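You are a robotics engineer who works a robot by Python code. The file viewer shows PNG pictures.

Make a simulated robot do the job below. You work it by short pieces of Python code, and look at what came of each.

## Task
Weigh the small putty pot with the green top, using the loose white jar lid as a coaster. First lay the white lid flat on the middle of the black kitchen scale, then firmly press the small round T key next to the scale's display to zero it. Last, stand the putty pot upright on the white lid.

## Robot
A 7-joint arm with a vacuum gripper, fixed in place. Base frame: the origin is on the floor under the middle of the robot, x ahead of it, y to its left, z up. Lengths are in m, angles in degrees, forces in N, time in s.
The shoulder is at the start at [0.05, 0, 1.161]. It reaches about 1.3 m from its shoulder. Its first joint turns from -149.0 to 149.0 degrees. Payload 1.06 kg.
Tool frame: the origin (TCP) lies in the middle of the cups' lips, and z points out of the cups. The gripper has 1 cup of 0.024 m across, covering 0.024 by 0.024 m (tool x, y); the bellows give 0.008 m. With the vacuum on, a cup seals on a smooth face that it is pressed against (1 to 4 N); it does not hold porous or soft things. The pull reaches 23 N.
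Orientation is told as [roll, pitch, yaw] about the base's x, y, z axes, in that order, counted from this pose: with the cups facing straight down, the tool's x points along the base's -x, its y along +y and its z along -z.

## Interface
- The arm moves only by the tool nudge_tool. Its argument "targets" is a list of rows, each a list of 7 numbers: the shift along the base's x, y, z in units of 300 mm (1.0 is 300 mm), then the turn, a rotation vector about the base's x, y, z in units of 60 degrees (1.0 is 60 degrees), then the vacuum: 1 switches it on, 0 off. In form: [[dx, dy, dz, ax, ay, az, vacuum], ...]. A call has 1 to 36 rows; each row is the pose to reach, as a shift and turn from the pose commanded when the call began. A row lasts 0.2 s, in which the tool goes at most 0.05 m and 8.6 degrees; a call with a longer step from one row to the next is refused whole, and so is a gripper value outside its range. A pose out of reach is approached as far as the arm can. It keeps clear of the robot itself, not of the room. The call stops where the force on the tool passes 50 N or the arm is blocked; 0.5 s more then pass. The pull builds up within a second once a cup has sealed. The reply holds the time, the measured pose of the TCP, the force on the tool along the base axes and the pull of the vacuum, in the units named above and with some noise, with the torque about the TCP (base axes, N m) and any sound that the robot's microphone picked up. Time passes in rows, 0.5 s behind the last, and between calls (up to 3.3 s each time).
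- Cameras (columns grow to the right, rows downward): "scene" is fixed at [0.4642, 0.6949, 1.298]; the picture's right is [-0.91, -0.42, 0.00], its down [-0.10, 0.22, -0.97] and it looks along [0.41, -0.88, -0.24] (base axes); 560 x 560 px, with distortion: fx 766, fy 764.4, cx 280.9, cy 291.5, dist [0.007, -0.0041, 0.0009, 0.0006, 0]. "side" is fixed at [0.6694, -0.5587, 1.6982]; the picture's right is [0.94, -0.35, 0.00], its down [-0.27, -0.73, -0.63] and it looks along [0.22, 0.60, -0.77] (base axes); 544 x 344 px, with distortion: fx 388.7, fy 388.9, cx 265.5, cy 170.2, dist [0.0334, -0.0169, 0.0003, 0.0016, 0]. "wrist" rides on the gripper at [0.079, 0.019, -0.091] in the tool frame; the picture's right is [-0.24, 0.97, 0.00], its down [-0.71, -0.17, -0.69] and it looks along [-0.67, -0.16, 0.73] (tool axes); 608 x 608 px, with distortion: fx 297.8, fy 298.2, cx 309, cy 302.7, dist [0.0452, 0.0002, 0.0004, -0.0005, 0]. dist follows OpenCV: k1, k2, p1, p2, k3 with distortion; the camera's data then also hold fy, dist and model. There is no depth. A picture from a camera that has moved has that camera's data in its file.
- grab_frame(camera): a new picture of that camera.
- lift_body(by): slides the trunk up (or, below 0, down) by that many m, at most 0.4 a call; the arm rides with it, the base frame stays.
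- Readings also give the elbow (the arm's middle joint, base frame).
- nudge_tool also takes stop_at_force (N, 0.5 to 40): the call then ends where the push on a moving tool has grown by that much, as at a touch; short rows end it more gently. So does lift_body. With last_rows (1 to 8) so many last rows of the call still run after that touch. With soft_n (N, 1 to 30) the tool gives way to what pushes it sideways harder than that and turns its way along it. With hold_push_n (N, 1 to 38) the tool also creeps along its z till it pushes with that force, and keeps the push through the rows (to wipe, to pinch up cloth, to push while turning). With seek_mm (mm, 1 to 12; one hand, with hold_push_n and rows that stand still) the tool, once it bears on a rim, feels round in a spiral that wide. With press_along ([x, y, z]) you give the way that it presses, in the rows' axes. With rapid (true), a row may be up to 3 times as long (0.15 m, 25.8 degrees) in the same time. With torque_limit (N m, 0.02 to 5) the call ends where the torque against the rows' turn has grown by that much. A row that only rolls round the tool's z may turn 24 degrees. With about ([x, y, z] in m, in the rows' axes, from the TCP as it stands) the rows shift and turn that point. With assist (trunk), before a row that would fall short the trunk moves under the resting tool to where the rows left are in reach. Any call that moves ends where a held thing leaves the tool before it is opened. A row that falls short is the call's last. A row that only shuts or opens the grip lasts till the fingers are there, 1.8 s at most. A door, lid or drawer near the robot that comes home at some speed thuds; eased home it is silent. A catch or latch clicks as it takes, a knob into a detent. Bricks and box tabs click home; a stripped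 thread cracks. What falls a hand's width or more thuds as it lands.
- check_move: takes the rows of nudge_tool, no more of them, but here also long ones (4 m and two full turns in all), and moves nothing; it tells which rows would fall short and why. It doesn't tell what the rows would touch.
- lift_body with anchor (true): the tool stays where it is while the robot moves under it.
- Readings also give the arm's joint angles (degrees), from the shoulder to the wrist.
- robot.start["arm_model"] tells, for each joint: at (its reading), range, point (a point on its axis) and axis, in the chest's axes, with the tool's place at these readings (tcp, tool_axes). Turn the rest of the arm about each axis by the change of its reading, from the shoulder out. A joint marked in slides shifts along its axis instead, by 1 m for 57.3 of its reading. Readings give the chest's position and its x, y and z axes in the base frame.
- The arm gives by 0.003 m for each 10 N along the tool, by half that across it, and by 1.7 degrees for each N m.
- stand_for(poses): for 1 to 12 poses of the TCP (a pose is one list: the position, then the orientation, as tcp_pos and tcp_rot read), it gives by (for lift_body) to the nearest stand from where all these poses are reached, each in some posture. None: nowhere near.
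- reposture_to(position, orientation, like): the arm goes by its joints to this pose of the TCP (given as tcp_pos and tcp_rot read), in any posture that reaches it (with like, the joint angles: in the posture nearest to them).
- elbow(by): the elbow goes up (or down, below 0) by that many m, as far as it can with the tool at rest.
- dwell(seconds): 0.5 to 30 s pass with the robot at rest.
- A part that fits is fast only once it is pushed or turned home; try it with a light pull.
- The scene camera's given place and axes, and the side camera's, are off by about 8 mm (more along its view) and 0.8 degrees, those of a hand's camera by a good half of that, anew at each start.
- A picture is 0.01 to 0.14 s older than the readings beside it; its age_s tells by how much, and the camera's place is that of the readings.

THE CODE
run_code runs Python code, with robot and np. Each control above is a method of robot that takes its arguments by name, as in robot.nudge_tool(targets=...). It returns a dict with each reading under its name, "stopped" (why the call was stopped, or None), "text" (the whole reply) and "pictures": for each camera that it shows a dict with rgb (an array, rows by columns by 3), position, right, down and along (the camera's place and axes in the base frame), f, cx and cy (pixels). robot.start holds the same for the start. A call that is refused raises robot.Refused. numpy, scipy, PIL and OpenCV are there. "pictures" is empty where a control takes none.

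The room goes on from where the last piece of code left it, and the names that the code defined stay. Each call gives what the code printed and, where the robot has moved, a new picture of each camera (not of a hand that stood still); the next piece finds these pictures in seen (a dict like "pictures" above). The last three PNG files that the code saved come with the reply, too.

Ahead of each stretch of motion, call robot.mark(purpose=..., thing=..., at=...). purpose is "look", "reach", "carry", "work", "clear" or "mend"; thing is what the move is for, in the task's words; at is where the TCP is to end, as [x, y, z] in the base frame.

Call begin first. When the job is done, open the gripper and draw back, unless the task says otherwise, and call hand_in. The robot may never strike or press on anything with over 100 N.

Request:
begin()

```text
The code runs in /workdir/runs/start0.
t: 0.0
tcp_pos: [0.6553, 0.305, 1.2089]
tcp_rot: [0.0, -0.1, 0.0]
wrist_force: [-0.1, 0.1, 0.1]
ft_torque: [0.0, -0.01, 0.0]
pull: 0.1
joint angles: [-26.7, 109.6, 6.8, 6.8, 0.0, -109.6, 26.7]
elbow: [0.5691, 0.2643, 1.3658]
trunk travel left (down, up): [-0.656, 0.054]
chest position: [0.0006, 0.0004, 1.1604]
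chest axes: [[1.0, -0.0002, 0.0], [0.0002, 1.0, -0.0001], [0.0, 0.0001, 1.0]]
at 0 s; pictures: scene, wrist, side
```

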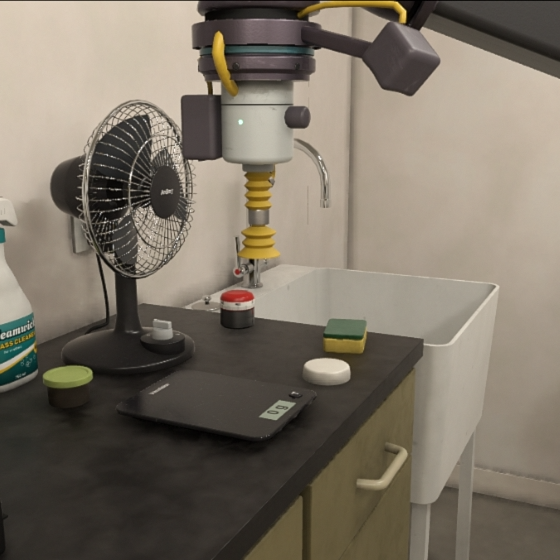

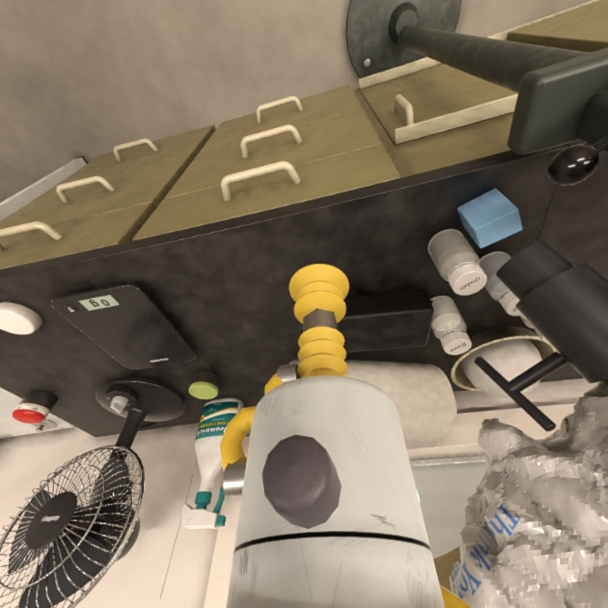

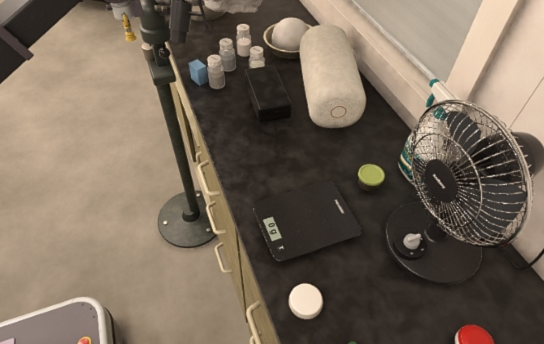

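```python
import cv2
from PIL import Image
S=robot.start
print(S.keys())
print(S['text'])
print(S['arm_model'])
for k,p in S['pictures'].items():
    print(k,{a:b for a,b in p.items() if a!='rgb'})
def crop(p,box,s,name):
    im=Image.fromarray(p['rgb']).crop(box)
    im=im.resize((int(im.width*s),int(im.height*s)),Image.BICUBIC); im.save(name)
P0=S['pictures']
crop(P0['scene'],(20,300,380,460),4,'a.png')
crop(P0['side'],(235,145,405,335),6,'b.png')
crop(P0['wrist'],(0,260,240,420),5,'c.png')
```

```text
dict_keys(['stopped', 'text', 't', 'tcp_pos', 'tcp_rot', 'wrist_force', 'ft_torque', 'pull', 'joint angles', 'elbow', 'trunk travel left (down, up)', 'chest position', 'chest axes', 'pictures', 'arm_model'])
t: 0.0
tcp_pos: [0.6553, 0.305, 1.2089]
tcp_rot: [0.0, -0.1, 0.0]
wrist_force: [-0.1, 0.1, 0.1]
ft_torque: [0.0, -0.01, 0.0]
pull: 0.1
joint angles: [-26.7, 109.6, 6.8, 6.8, 0.0, -109.6, 26.7]
elbow: [0.5691, 0.2643, 1.3658]
trunk travel left (down, up): [-0.656, 0.054]
chest position: [0.0006, 0.0004, 1.1604]
chest axes: [[1.0, -0.0002, 0.0], [0.0002, 1.0, -0.0001], [0.0, 0.0001, 1.0]]
{'at': [-26.69, 109.56, 6.83, 6.83, 0.0, -109.56, 26.7], 'range': [[-147.0, 147.0], [38.0, 138.0], [0.0, 18.0], [0.0, 18.0], [-164.0, 164.0], [-115.0, 115.0], [-172.0, 172.0]], 'point': [[0.05, -0.0001, -0.1299], [0.05, -0.0001, 0.0001], [0.4533, 0.2026, 0.1605], [0.5705, 0.2615, 0.2071], [0.5705, 0.2615, 0.2071], [0.6547, 0.3038, 0.2406], [0.6547, 0.3039, 0.1756]], 'axis': [[0.0, 0.0001, -1.0], [0.4492, -0.8935, -0.0001], [0.8419, 0.4232, 0.3349], [0.8419, 0.4232, 0.3349], [0.8419, 0.4232, 0.3349], [0.4491, -0.8935, 0.0], [0.0, 0.0001, -1.0]], 'slides': [False, False, True, True, False, False, False], 'tcp': [0.6547, 0.3039, 0.0476], 'tool_axes': [[-1.0, 0.0002, 0.0], [0.0002, 1.0,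 0.0001], [0.0, 0.0001, -1.0]]}
scene {'position': array([0.4642, 0.6949, 1.298 ]), 'right': array([-0.907 , -0.4212,  0.    ]), 'down': array([-0.101 ,  0.2176, -0.9708]), 'along': array([ 0.4089, -0.8805, -0.2399]), 'f': 766.0, 'cx': 280.9, 'cy': 291.5, 'fy': 764.4, 'dist': array([ 0.007 , -0.0041,  0.0009,  0.0006,  0.    ]), 'model': 'radial', 'age_s': 0.05}
wrist {'position': array([0.5751, 0.3232, 1.2979]), 'right': array([ 0.235 ,  0.972 , -0.0016]), 'down': array([ 0.709 , -0.1704,  0.6843]), 'along': array([ 0.6648, -0.162 , -0.7292]), 'f': 297.8, 'cx': 309.0, 'cy': 302.7, 'fy': 298.2, 'dist': array([ 0.0452,  0.0002,  0.0004, -0.0005,  0.    ]), 'model': 'radial', 'age_s': 0.042}
side {'position': array([ 0.6694, -0.5587,  1.6982]), 'right': array([ 0.9384, -0.3454,  0.    ]), 'down': array([-0.2671, -0.7256, -0.6341]), 'along': array([ 0.2191,  0.5951, -0.7732]), 'f': 388.7, 'cx': 265.5, 'cy': 170.2, 'fy': 388.9, 'dist': array([ 0.0334, -0.0169,  0.0003,  0.0016,  0.    ]), 'model': 'radial', 'age_s': 0.036}
at 0 s; pictures: a.png, b.png, c.png
```

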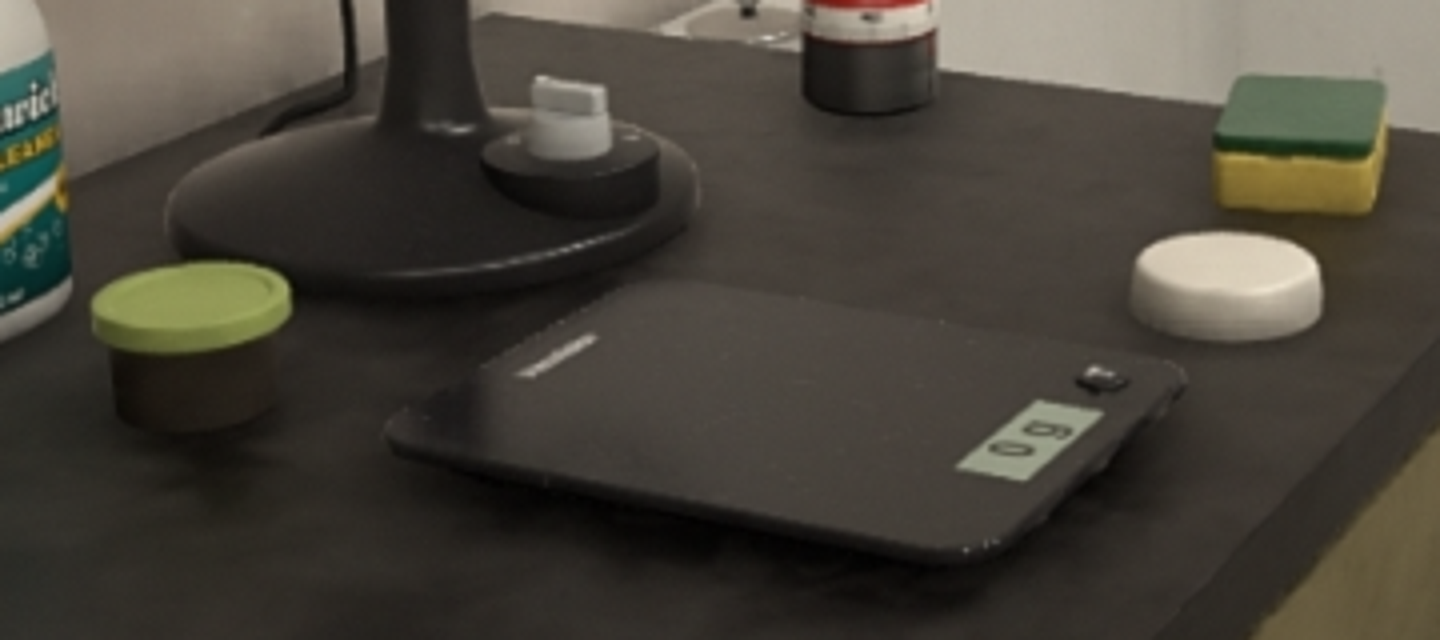

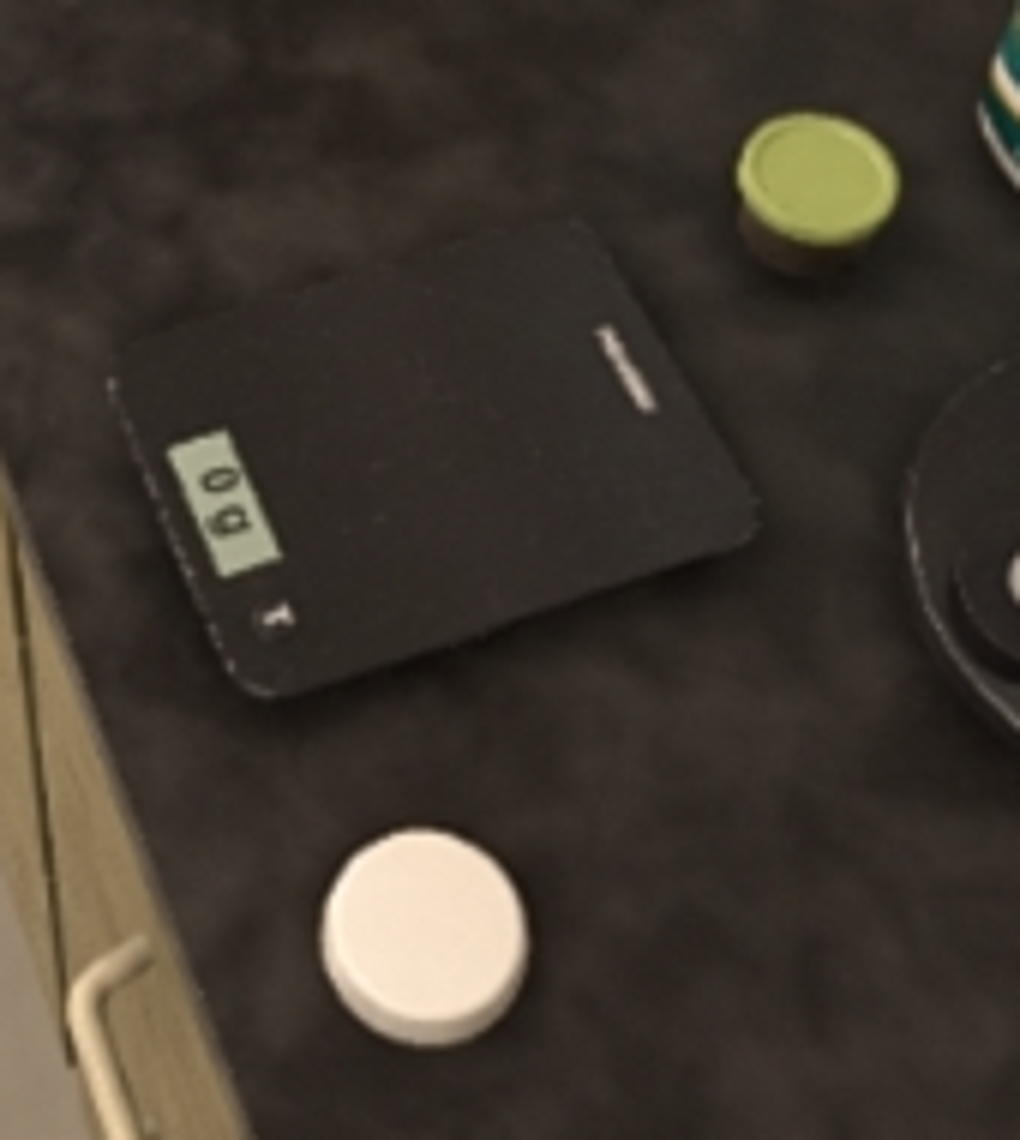

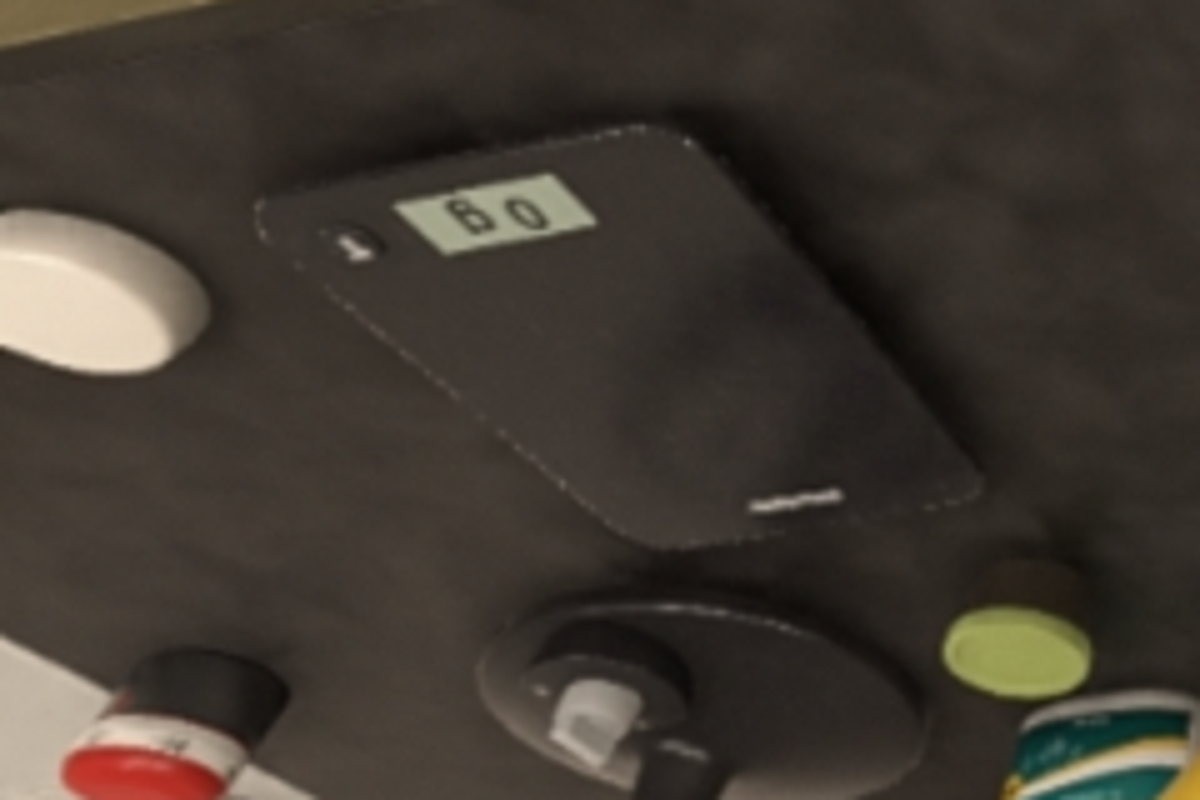

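```python
def KD(p): return np.array([[p['f'],0,p['cx']],[0,p['fy'],p['cy']],[0,0,1.]]),np.array(p['dist'],float)
def RM(p):
    R=np.array([p['right'],p['down'],p['along']],float)
    u,s,vt=np.linalg.svd(R); return u@vt
def ray(p,uv):
    K,D=KD(p)
    x=cv2.undistortPoints(np.array([[uv]],float),K,D)[0,0]
    d=RM(p).T@np.array([x[0],x[1],1]); return np.array(p['position']),d/np.linalg.norm(d)
def proj(p,X):
    K,D=KD(p); X=np.atleast_2d(X).astype(float)
    Xc=(X-p['position'])@RM(p).T
    return cv2.projectPoints(Xc,np.zeros(3),np.zeros(3),K,D)[0][:,0]
def tri(obs):
    A=np.zeros((3,3));b=np.zeros(3)
    for p,uv in obs:
        o,d=ray(p,uv);M=np.eye(3)-np.outer(d,d);A+=M;b+=M@o
    X=np.linalg.solve(A,b)
    return X,[np.round(proj(p,X)[0]-uv,1) for p,uv in obs]
def onz(p,uv,z):
    o,d=ray(p,uv);return o+d*(z-o[2])/d[2]
def un(u,v,box,s): return np.array([box[0]+(u+.5)/s-.5,box[1]+(v+.5)/s-.5])
a=lambda u,v:un(u,v,(20,300),4); b=lambda u,v:un(u,v,(235,145),6); c=lambda u,v:un(u,v,(0,260),5)
pts={'key':(a(1101,373),b(277,614),c(353,247)),
'pot':(a(191,294),b(819,172),c(1017,657)),
'd1':(a(955,468),b(227,430),c(598,221)),
'd2':(a(1027,481),b(166,449),c(551,173)),
'd3':(a(1106,410),b(222,578),c(393,205)),
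'd4':(a(1037,399),b(284,558),c(444,256)),
'logo':(a(557,357),b(627,369),c(796,501)),
'lid':(a(1226,262),b(425,922),None),
'knob':(a(568,82),None,c(585,742))}
cams=[P0['scene'],P0['side'],P0['wrist']]
for k,v in pts.items():
    X,r=tri([(p,u) for p,u in zip(cams,v) if u is not None]);print(k,X.round(4),r)
print(proj(P0['scene'],S['tcp_pos']),proj(P0['side'],S['tcp_pos']),proj(P0['wrist'],S['tcp_pos']))
crop(P0['scene'],(160,0,460,300),4,'a.png')
crop(P0['side'],(90,0,210,100),8,'b.png')
crop(P0['wrist'],(260,240,380,400),6,'c.png')
```

```text
key [ 0.8457 -0.1764  0.9182] [array([1.8, 4.6]), array([-0.3, -0.5]), array([-1.3,  3.6])]
pot [ 1.1333 -0.069   0.9341] [array([2.2, 6.8]), array([-0. , -0.9]), array([-1.3,  3.7])]
d1 [ 0.8577 -0.0922  0.9144] [array([2. , 5.4]), array([-0.4, -0.5]), array([-1.3,  3.9])]
d2 [ 0.8329 -0.0919  0.9148] [array([2.1, 5.3]), array([-0.1, -0.8]), array([-1.7,  3.5])]
d3 [ 0.8334 -0.153   0.9152] [array([2.1, 5.2]), array([ 0. , -0.8]), array([-1.9,  3.5])]
d4 [ 0.8583 -0.1535  0.9152] [array([1.9, 4.7]), array([-0. , -0.7]), array([-1.5,  3.3])]
logo [ 1.0214 -0.1198  0.9139] [array([2.2, 5.4]), array([ 0.1, -0.9]), array([-1.2,  3.1])]
lid [ 0.8517 -0.303   0.9214] [array([1.5, 0.5]), array([ 0.9, -0.8])]
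knob [ 1.0777 -0.2201  0.9806] [array([3.6, 3.2]), array([1.2, 3.1])]
[[265.1594779  261.04452494]] [[128.64821214  32.68270485]] [[312.20272559 300.39424602]]
at 0 s; pictures: a.png, b.png, c.png
```

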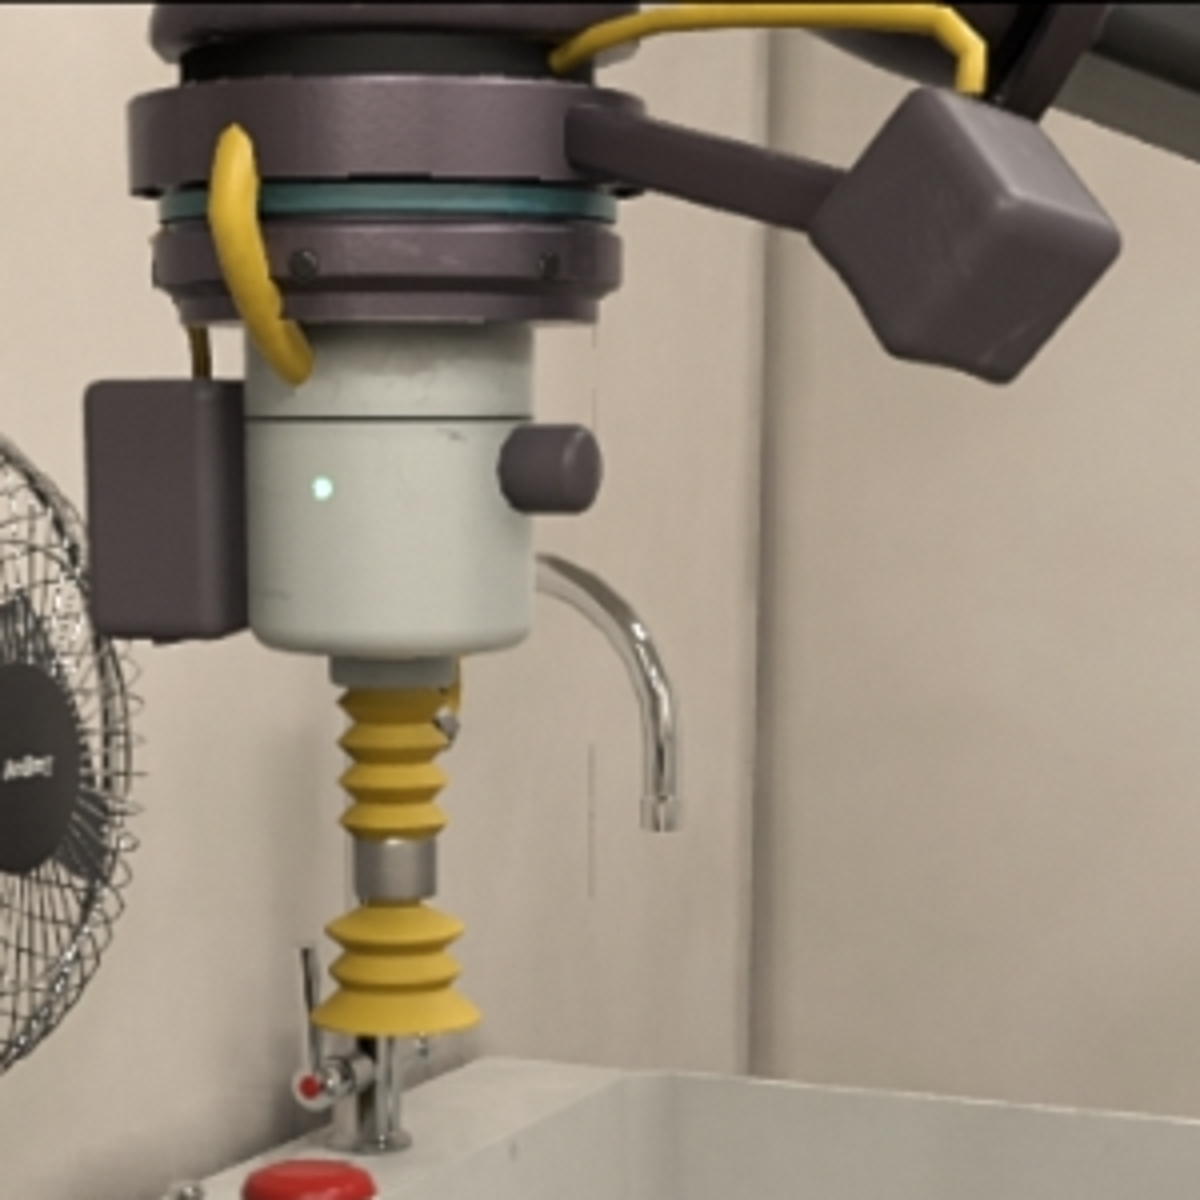

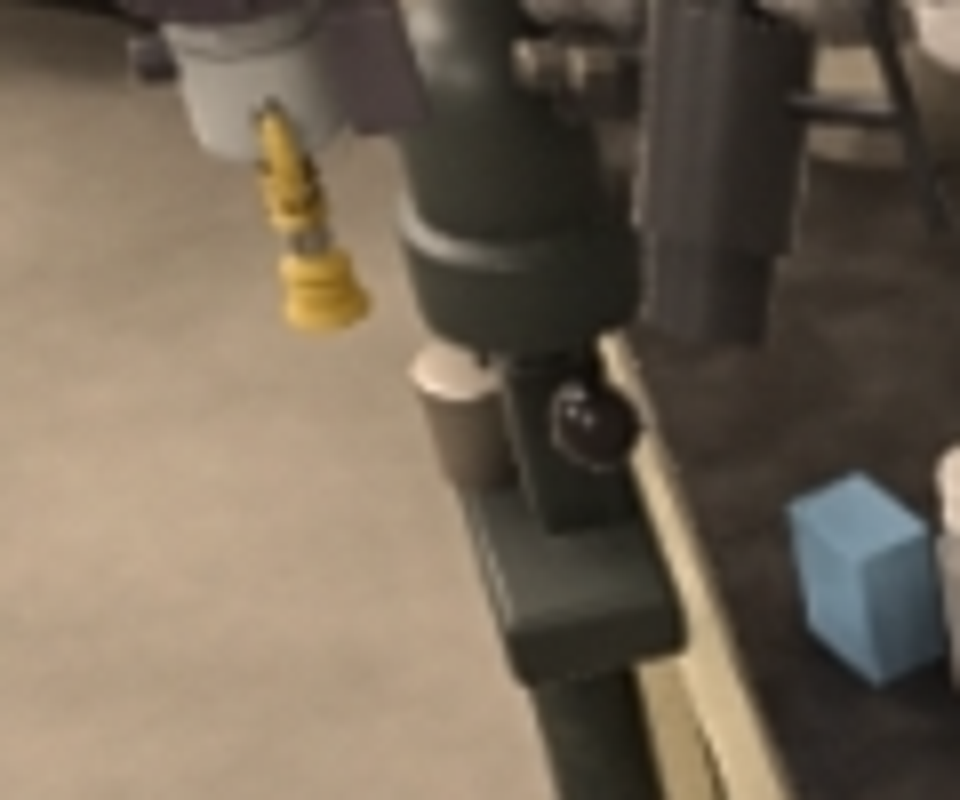

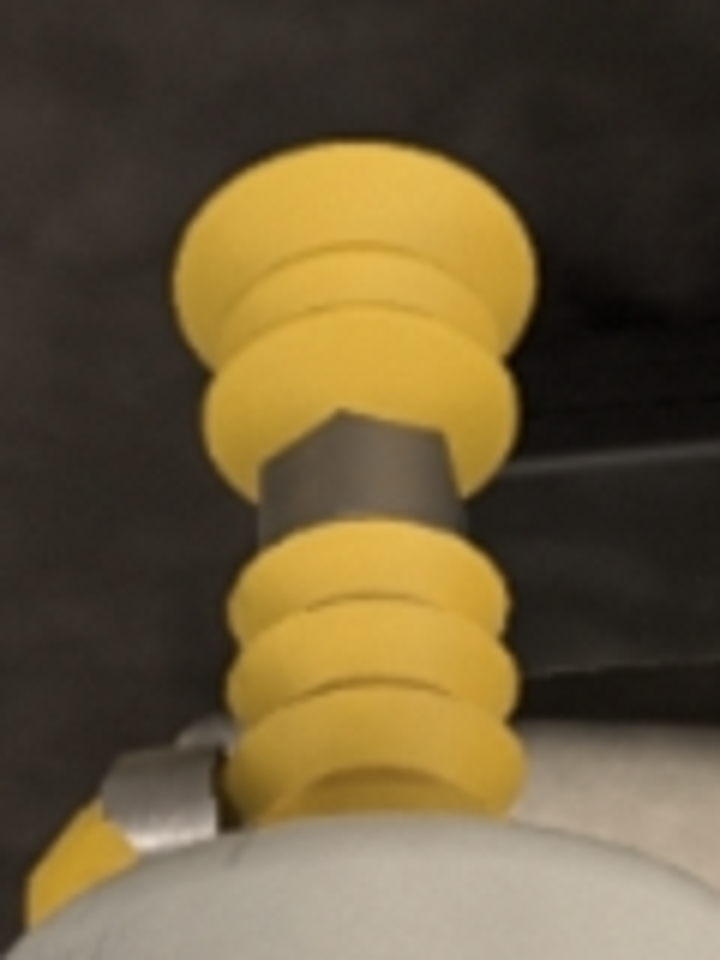

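```python
def avg(cam,n=6):
    ps=[robot.grab_frame(camera=cam)['pictures'][cam] for _ in range(n)]
    p=dict(ps[-1]); p['rgbf']=np.mean([q['rgb'].astype(float) for q in ps],0); p['rgb']=p['rgbf'].round().astype(np.uint8)
    for k in('position','right','down','along'): p[k]=np.mean([q[k] for q in ps],0)
    return p
A0={k:avg(k) for k in('scene','side','wrist')}
def cropg(p,box,s,name,g=1.0,marks=None):
    im=p.get('rgbf',p['rgb']).astype(np.float32)[box[1]:box[3],box[0]:box[2]]
    im=cv2.resize(im,None,fx=s,fy=s,interpolation=cv2.INTER_CUBIC)
    im=(255*(np.clip(im,0,255)/255)**g).astype(np.uint8).copy()
    if marks is not None:
        for u,v in marks:
            cv2.circle(im,(int(round((u-box[0]+.5)*s-.5)),int(round((v-box[1]+.5)*s-.5))),2,(255,0,255),-1)
    Image.fromarray(im).save(name)
cropg(A0['scene'],(0,80,460,460),3,'a.png',0.6)
cropg(A0['side'],(230,70,544,344),4,'b.png',0.6)
cropg(A0['wrist'],(0,260,260,608),4,'c.png',0.6)
print(robot.grab_frame(camera='wrist')['text'])
print({k:A0['wrist'][k] for k in('position','right','down','along')})
```

```text
taken
{'position': array([0.5751, 0.3232, 1.2979]), 'right': array([ 0.235 ,  0.972 , -0.0016]), 'down': array([ 0.709 , -0.1704,  0.6843]), 'along': array([ 0.6648, -0.162 , -0.7292])}
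at 0 s; pictures: a.png, b.png, c.png
```

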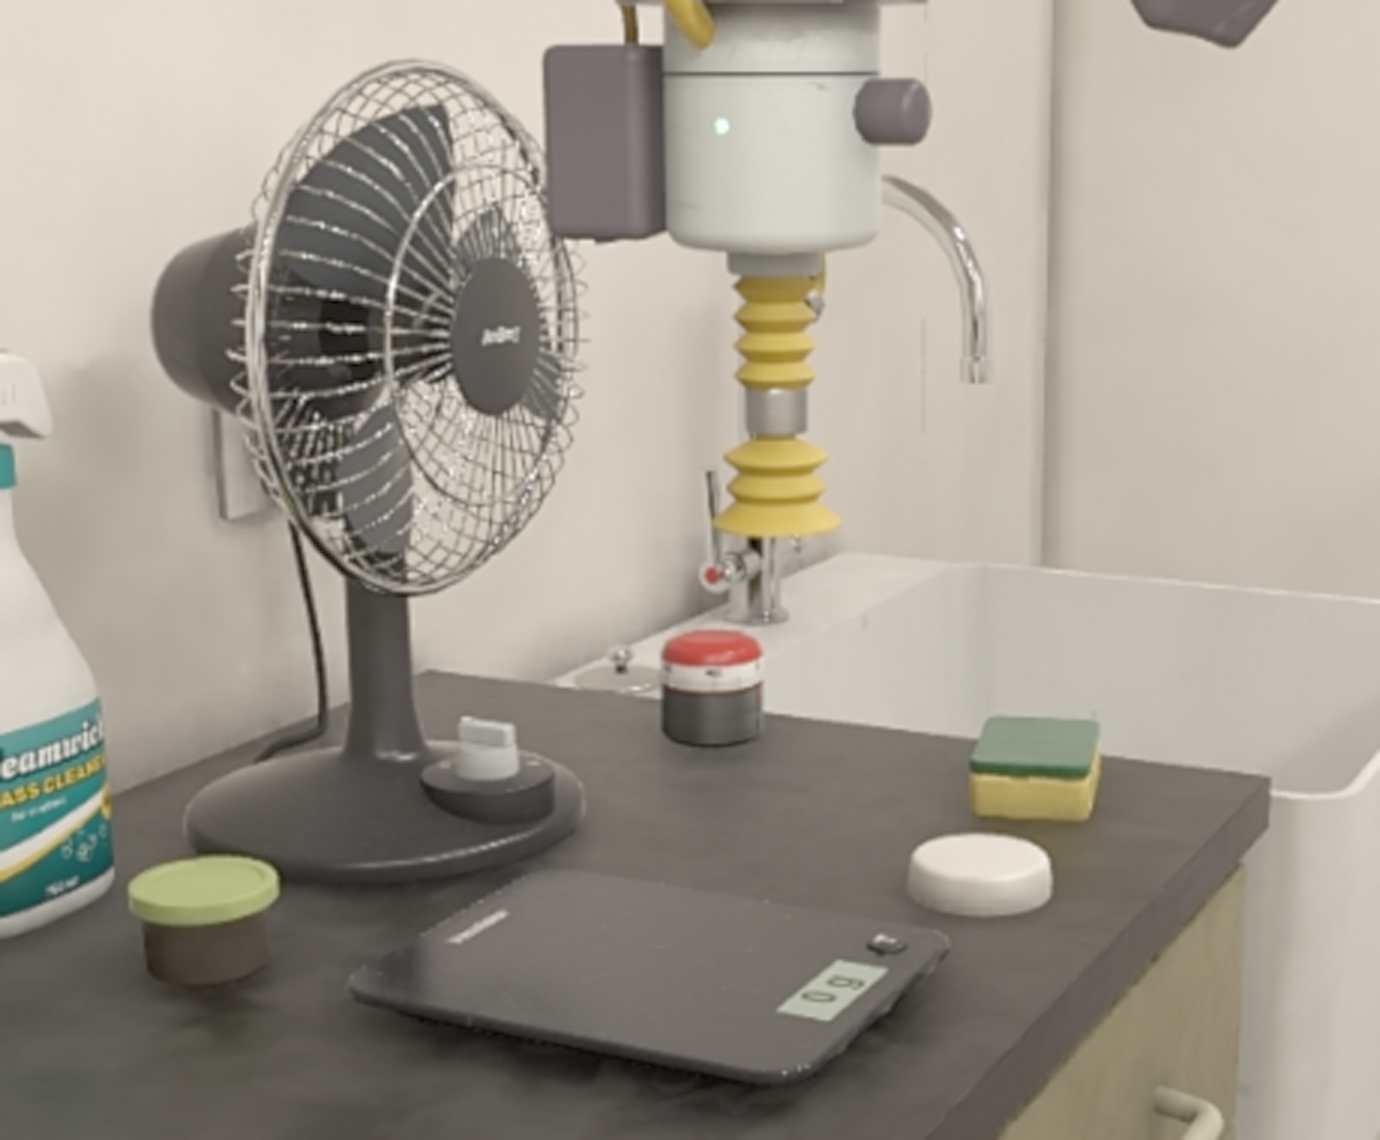

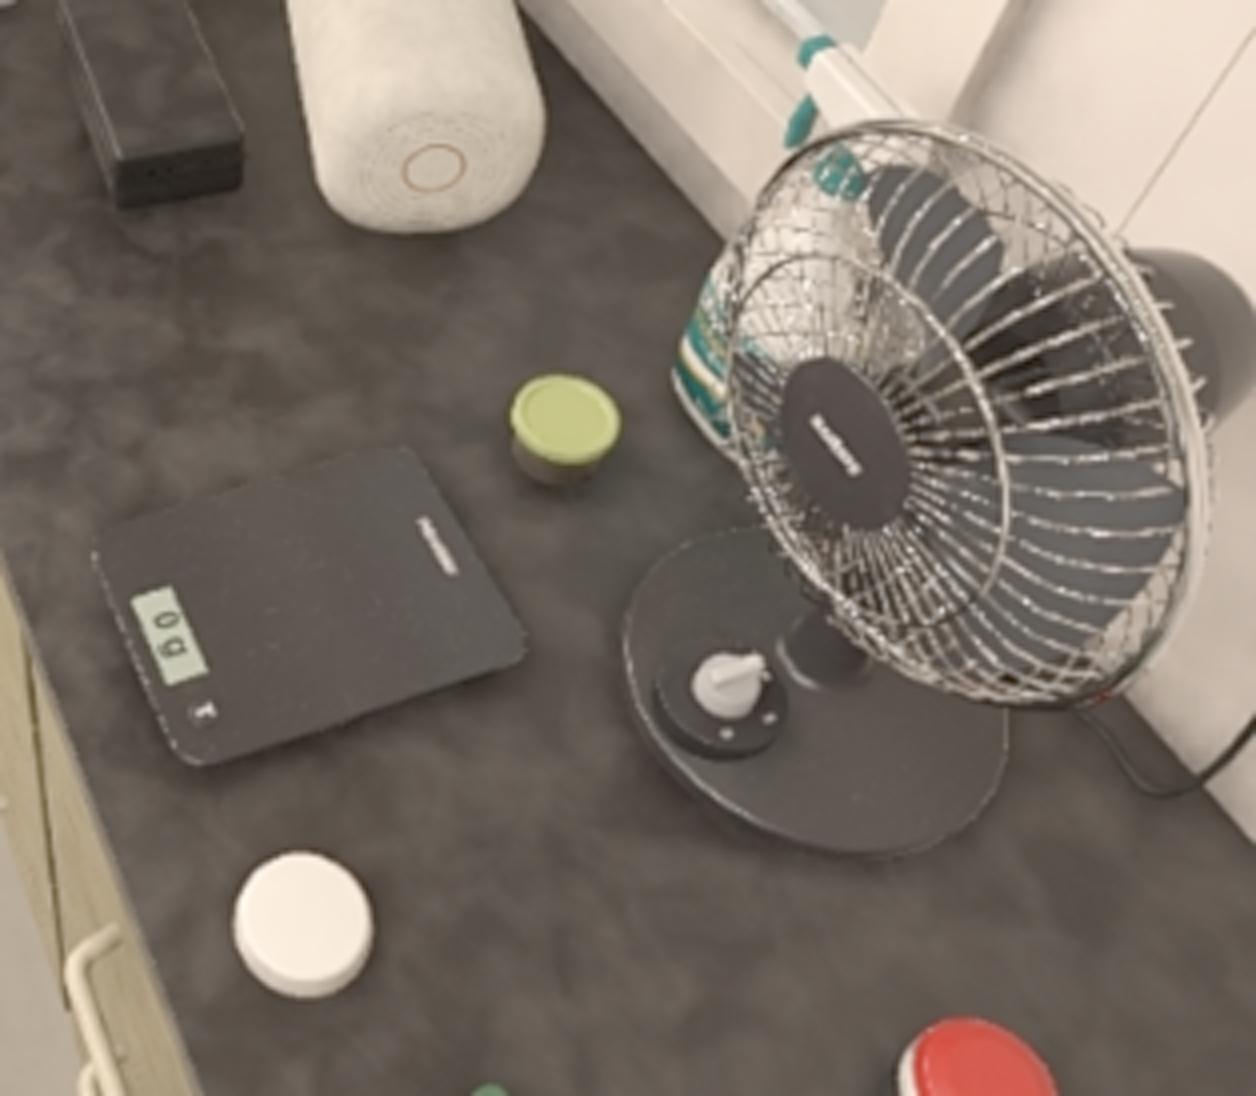

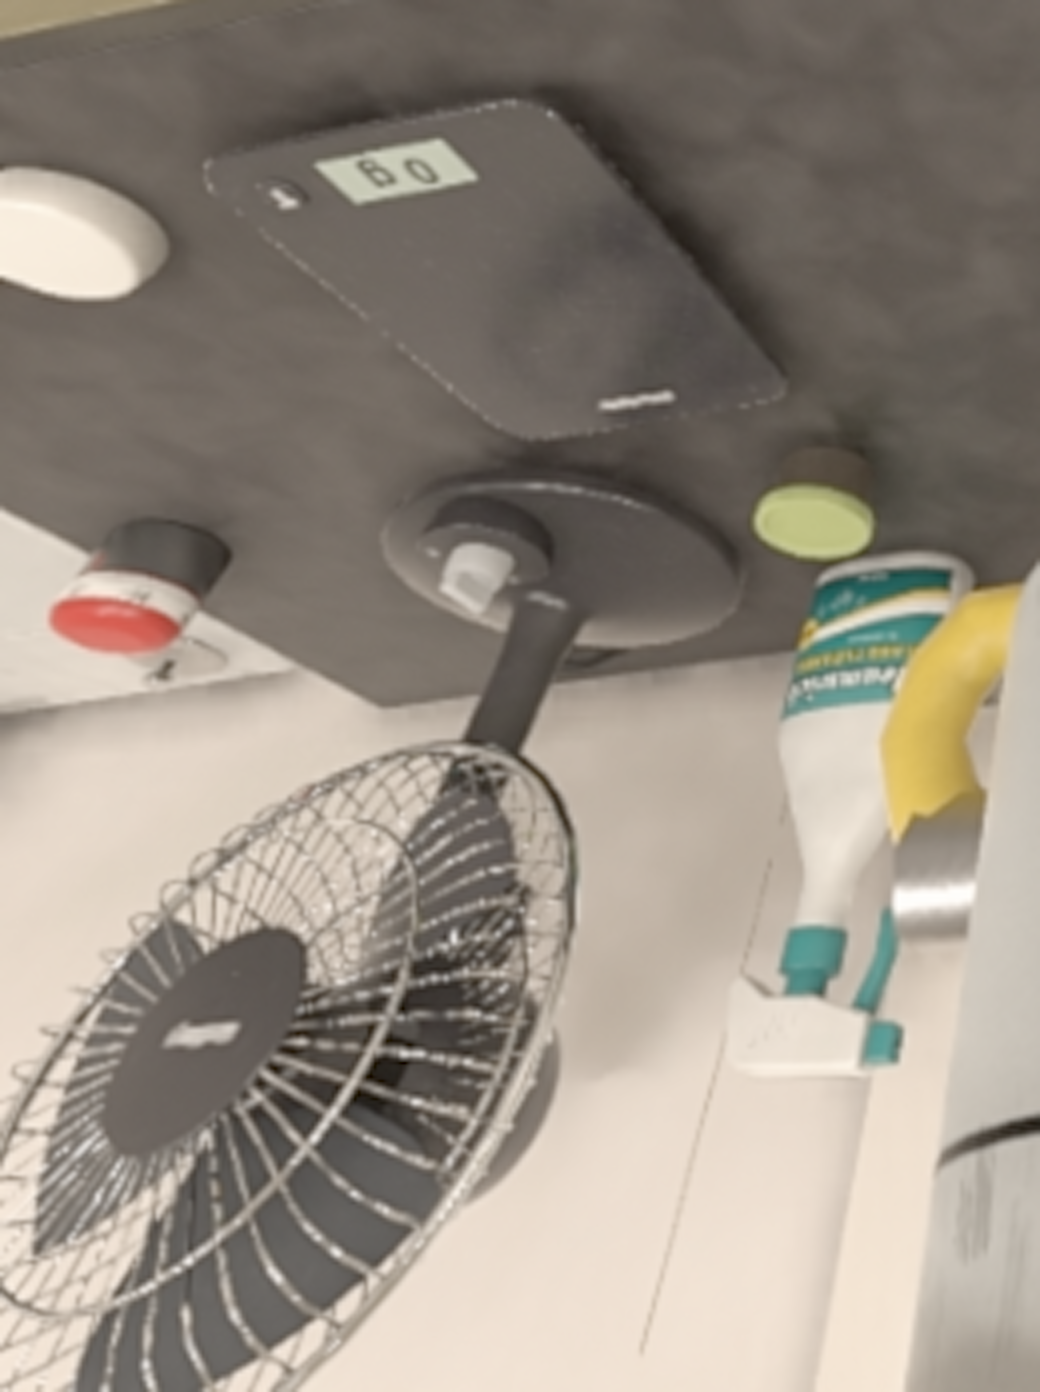

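```python
from scipy.optimize import least_squares
from scipy.spatial.transform import Rotation as Rot
a2=lambda u,v:un(u,v,(0,80),3); b2=lambda u,v:un(u,v,(230,70),4); c2=lambda u,v:un(u,v,(0,260),4)
pts.pop('knob',None)
pts['fanlogo']=(a2(501,335),b2(835,446),c2(201,1033))
pts['corner']=(a2(428,670),None,c2(384,707))
pts['red']=(a2(711,641),None,c2(115,626))
OBS=[] # cam name, picture, point name or fixed xyz, uv, sigma
for k,v in pts.items():
    for cn,u in zip(('scene','side','wrist'),v):
        if u is not None: OBS.append((cn,A0[cn],k,u,0.4 if k not in('red','lid','corner') else 1.0))
T0=np.array(S['tcp_pos'])
OBS+= [('scene',A0['scene'],T0,un(397,1021,(160,0),4),1.0),('side',A0['side'],T0,un(327,305,(90,0),8),0.6),('wrist',A0['wrist'],T0,un(355,292,(260,240),6),1.5)]
CI={'scene':0,'side':1,'wrist':2}
def adj(p,d):
    R=RM(p); q=dict(p); q['position']=np.array(p['position'])+R.T@d[:3]
    R2=Rot.from_rotvec(d[3:]).as_matrix()@R
    q['right'],q['down'],q['along']=R2; return q
EXTRA=[]
def BA(verbose=True):
    global DEL,PT
    names=sorted({o[2] for o in OBS if isinstance(o[2],str)})
    X0=[tri([(o[1],o[3]) for o in OBS if isinstance(o[2],str) and o[2]==n])[0] for n in names]
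    sig=np.array([[.005,.005,.008]+[np.radians(.5)]*3]*2+[[.003,.003,.005]+[np.radians(.3)]*3])
    def f(x):
        D=x[:18].reshape(3,6);X=dict(zip(names,x[18:].reshape(-1,3)))
        r=[(D/sig).ravel()]
        for cn,p,k,uv,s in OBS:
            r.append((proj(adj(p,D[CI[cn]]),X[k] if isinstance(k,str) else k)[0]-uv)/s)
        r.append(np.array([X[k][2]-X['d1'][2] for k in('d2','d3','d4','logo')])/.0004)
        for e in EXTRA: r.append(np.atleast_1d(e(X,D)))
        return np.concatenate(r)
    r=least_squares(f,np.r_[np.zeros(18),np.ravel(X0)],x_scale=.01,loss='soft_l1',f_scale=2)
    DEL=r.x[:18].reshape(3,6);PT=dict(zip(names,r.x[18:].reshape(-1,3)))
    sd=np.sqrt(np.diag(np.linalg.inv(r.jac.T@r.jac)))[18:].reshape(-1,3)
    if verbose:
        print('cost',r.cost);print((DEL[:,:3]*1000).round(1),np.degrees(DEL[:,3:]).round(2))
        for n,s in zip(names,sd):print(n,PT[n].round(4),(s*1000).round(1))
        for o,e in zip(OBS,r.fun[18:18+2*len(OBS)].reshape(-1,2)):
            if np.abs(e).max()>2: print('res',o[0],o[2],(e*o[4]).round(1))
def C(cn,p): return adj(p,DEL[CI[cn]])
BA()
th=np.linspace(0,2*np.pi,60,endpoint=False)
def circ(c,r): return np.array(c)+r*np.c_[np.cos(th),np.sin(th),0*th]
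cropg(A0['wrist'],(260,240,380,400),6,'c.png',1,proj(C('wrist',A0['wrist']),circ(T0,.012)))
# fan rim
rim={'scene':[a2(*q) for q in[(415,62),(300,150),(255,300),(270,470),(400,592),(540,470),(573,320),(530,170)]],
'side':[b2(*q) for q in[(900,122),(780,170),(725,330),(790,550),(1040,705),(1170,620),(1203,470),(1110,240)]],
'wrist':[c2(*q) for q in[(480,745),(572,880),(480,1170),(300,1380),(200,880),(40,1090)]]}
def ff(x):
    c=x[:3];n=np.array([np.cos(x[3])*np.cos(x[4]),np.sin(x[3])*np.cos(x[4]),np.sin(x[4])]);e1=np.cross(n,[0,0,1]);e1/=np.linalg.norm(e1);e2=np.cross(n,e1)
    t=np.linspace(0,2*np.pi,3000);X=c+x[5]*(np.outer(np.cos(t),e1)+np.outer(np.sin(t),e2));ff.X=X
    r=[]
    for cn,us in rim.items():
        U=proj(C(cn,A0[cn]),X); r+=[np.linalg.norm(U-u,axis=1).min() for u in us]
    return r
r=least_squares(ff,[1.12,-.25,1.17,0,0,.125],diff_step=None,x_scale=.01);print(r.x,r.cost);ff(r.x);print(ff.X[ff.X[:,1].argmax()],ff.X[ff.X[:,0].argmin()]);FANRIM=ff.X
print('bottle nozzle',tri([(C('side',A0['side']),b2(815,48)),(C('wrist',A0['wrist']),c2(885,1042))]))
print('bottle neck',tri([(C('side',A0['side']),b2(840,172)),(C('wrist',A0['wrist']),c2(812,950))]))
```

```text
cost 10.211564794978667
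[[ 3.4  2.6  3.9]
 [ 0.1 -4.  -4.1]
 [-2.8  3.8 -1.9]] [[ 0.11  0.    0.01]
 [-0.21  0.24 -0.24]
 [ 0.55 -0.06 -0.3 ]]
corner [ 1.3448 -0.5455  0.899 ] [17.2 21.4  9. ]
d1 [ 0.8546 -0.0882  0.9197] [2.5 3.3 2.7]
d2 [ 0.8303 -0.0879  0.9198] [2.4 3.2 2.7]
d3 [ 0.8309 -0.1487  0.9198] [2.6 3.7 2.8]
d4 [ 0.8556 -0.1494  0.9197] [2.7 3.7 2.8]
fanlogo [ 1.0939 -0.2676  1.165 ] [3.9 4.5 2.6]
key [ 0.843  -0.1721  0.9226] [2.7 3.8 2.8]
lid [ 0.8483 -0.2966  0.9202] [3.3 4.9 3.5]
logo [ 1.0177 -0.1165  0.9195] [3.6 3.7 2.8]
pot [ 1.1291 -0.067   0.9403] [4.2 3.5 3. ]
red [ 1.0867 -0.4686  0.9634] [11.3 17.9  7.2]
[ 1.13916024 -0.26661702  1.16415564  0.00341068 -0.02292139  0.13145688] 19.189689244732236
[ 1.13871503 -0.13516096  1.16429331] [ 1.13611416 -0.24734921  1.03415416]
bottle nozzle (array([ 1.25546982, -0.02815998,  1.15914173]), [array([-0.2,  0.6]), array([0.2, 0.7])])
bottle neck (array([ 1.2524691 , -0.08014337,  1.11559645]), [array([ 0.1, -0.3]), array([-0.1, -0.3])])
at 0 s; pictures: c.png
```

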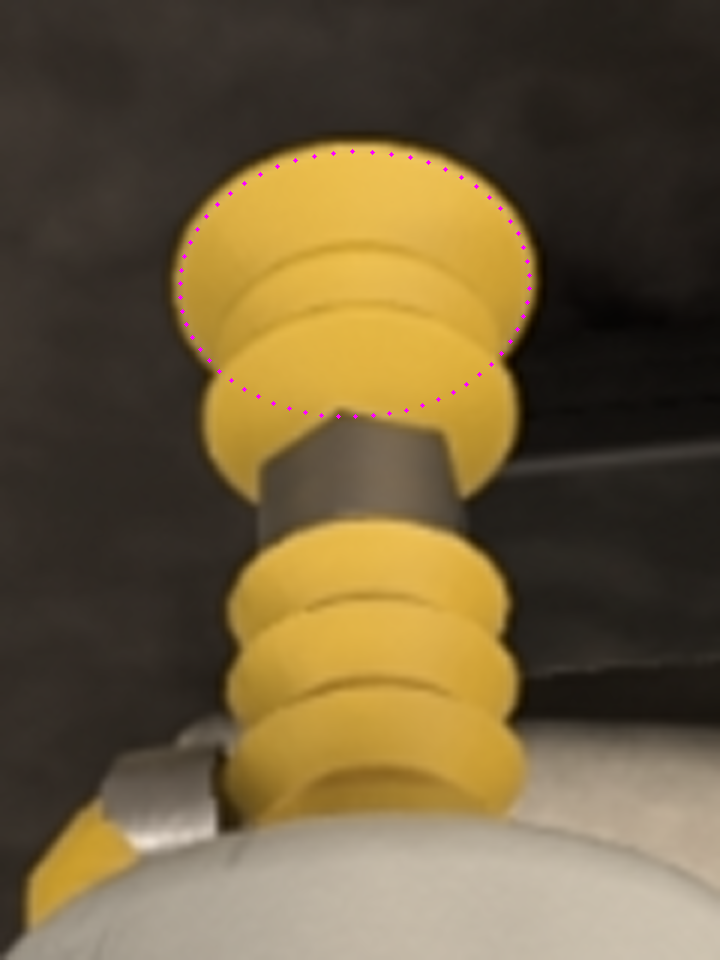

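```python
LAST=S
def path_rows(wps,vac,step=0.045,rot=None,start=None):
    # eased rows along a polyline / smooth curve of absolute positions
    p0=np.array(LAST['tcp_pos']) if start is None else np.array(start)
    W=np.vstack([p0]+[np.array(w,float) for w in wps])
    for _ in range(4):
        if len(W)>2:
            Q=[W[0]]
            for i in range(len(W)-1):
                if i>0: Q.append(.75*W[i]+.25*W[i+1])
                if i<len(W)-2: Q.append(.25*W[i]+.75*W[i+1])
            Q.append(W[-1]);W=np.array(Q)
    s=np.r_[0,np.cumsum(np.linalg.norm(np.diff(W,axis=0),axis=1))];L=s[-1]
    n=2
    while True:
        w=np.minimum(1,np.minimum((np.arange(n)+.7)/3,(np.arange(n)[::-1]+.7)/3));w/=w.sum()
        if w.max()*L<=step and (rot is None or w.max()*np.linalg.norm(rot)<8):break
        n+=1
    t=np.cumsum(w)
    X=np.c_[[np.interp(t*L,s,W[:,i]) for i in range(3)]].T
    rv=np.zeros(3) if rot is None else np.array(rot,float)
    return [list(map(float,np.r_[(x-p0)/.3,rv*u/60,vac])) for x,u in zip(X,t)]
def go(rows,**k):
    global LAST
    LAST=robot.nudge_tool(targets=rows,**k);print(LAST['text']);return LAST
tgt=[0.848,-0.297,0.975]
rows=path_rows([[0.83,-0.27,1.08],tgt],0)
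print(len(rows),robot.check_move(targets=rows)['text'])
robot.mark(purpose='reach',thing='white jar lid',at=[0.848,-0.297,0.92])
go(rows)
```

```text
19 every row is in reach
t: 4.2
tcp_pos: [0.8474, -0.2981, 0.9733]
tcp_rot: [0.0, -0.1, 0.0]
wrist_force: [-0.2, 0.5, -0.3]
ft_torque: [0.01, -0.01, 0.02]
pull: 0.0
joint angles: [20.4, 90.4, 10.6, 10.6, 0.0, -90.4, -20.4]
elbow: [0.7527, -0.2636, 1.1654]
joints allow a turn about the tool's z of: [190.0, -150.0]
trunk travel left (down, up): [-0.656, 0.054]
chest position: [0.0006, 0.0004, 1.1605]
chest axes: [[1.0, 0.0, 0.0], [0.0, 1.0, -0.0001], [0.0, 0.0001, 1.0]]
at 4 s; pictures: scene, wrist, side
```

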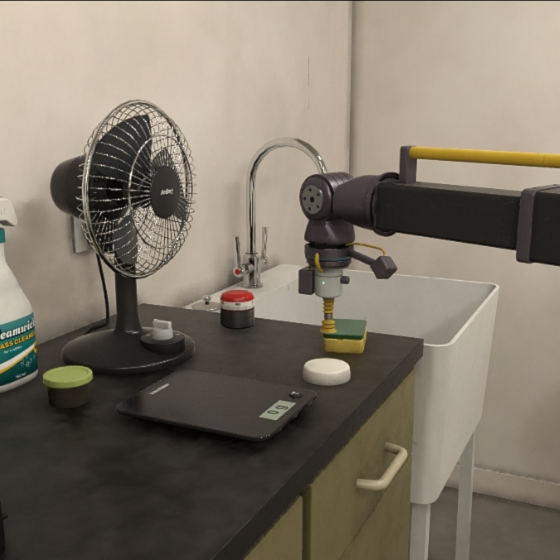

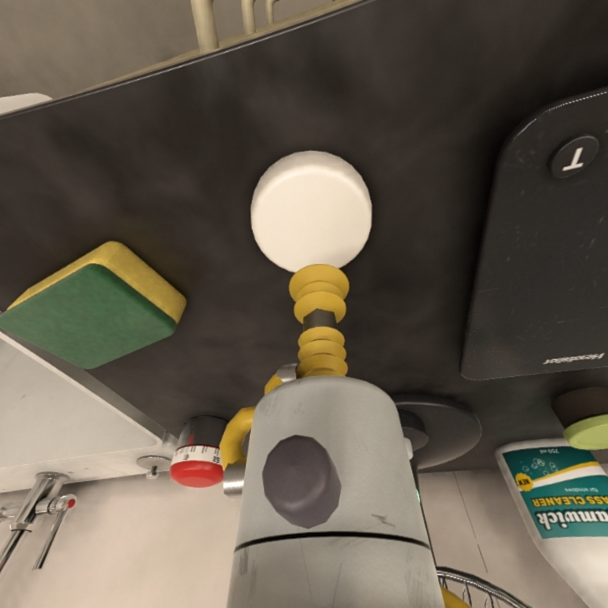

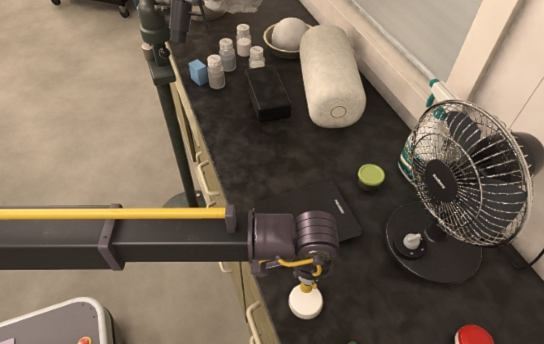

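```python
A1={k:avg(k) for k in('scene','side','wrist')};T1=np.array(LAST['tcp_pos'])
cropg(A1['scene'],(270,270,390,410),8,'a.png',0.8,proj(C('scene',A1['scene']),T1))
cropg(A1['side'],(240,200,360,330),8,'b.png',0.8,proj(C('side',A1['side']),T1))
cropg(A1['wrist'],(150,70,608,500),3,'c.png',0.7,proj(C('wrist',A1['wrist']),np.array([PT[k] for k in('lid','key','logo','red','pot')])))
print(A1['wrist']['position']-T1, A0['wrist']['position']-T0)
```

```text
[-0.0801  0.0196  0.0907] [-0.0802  0.0182  0.089 ]
at 4 s; pictures: a.png, b.png, c.png
```

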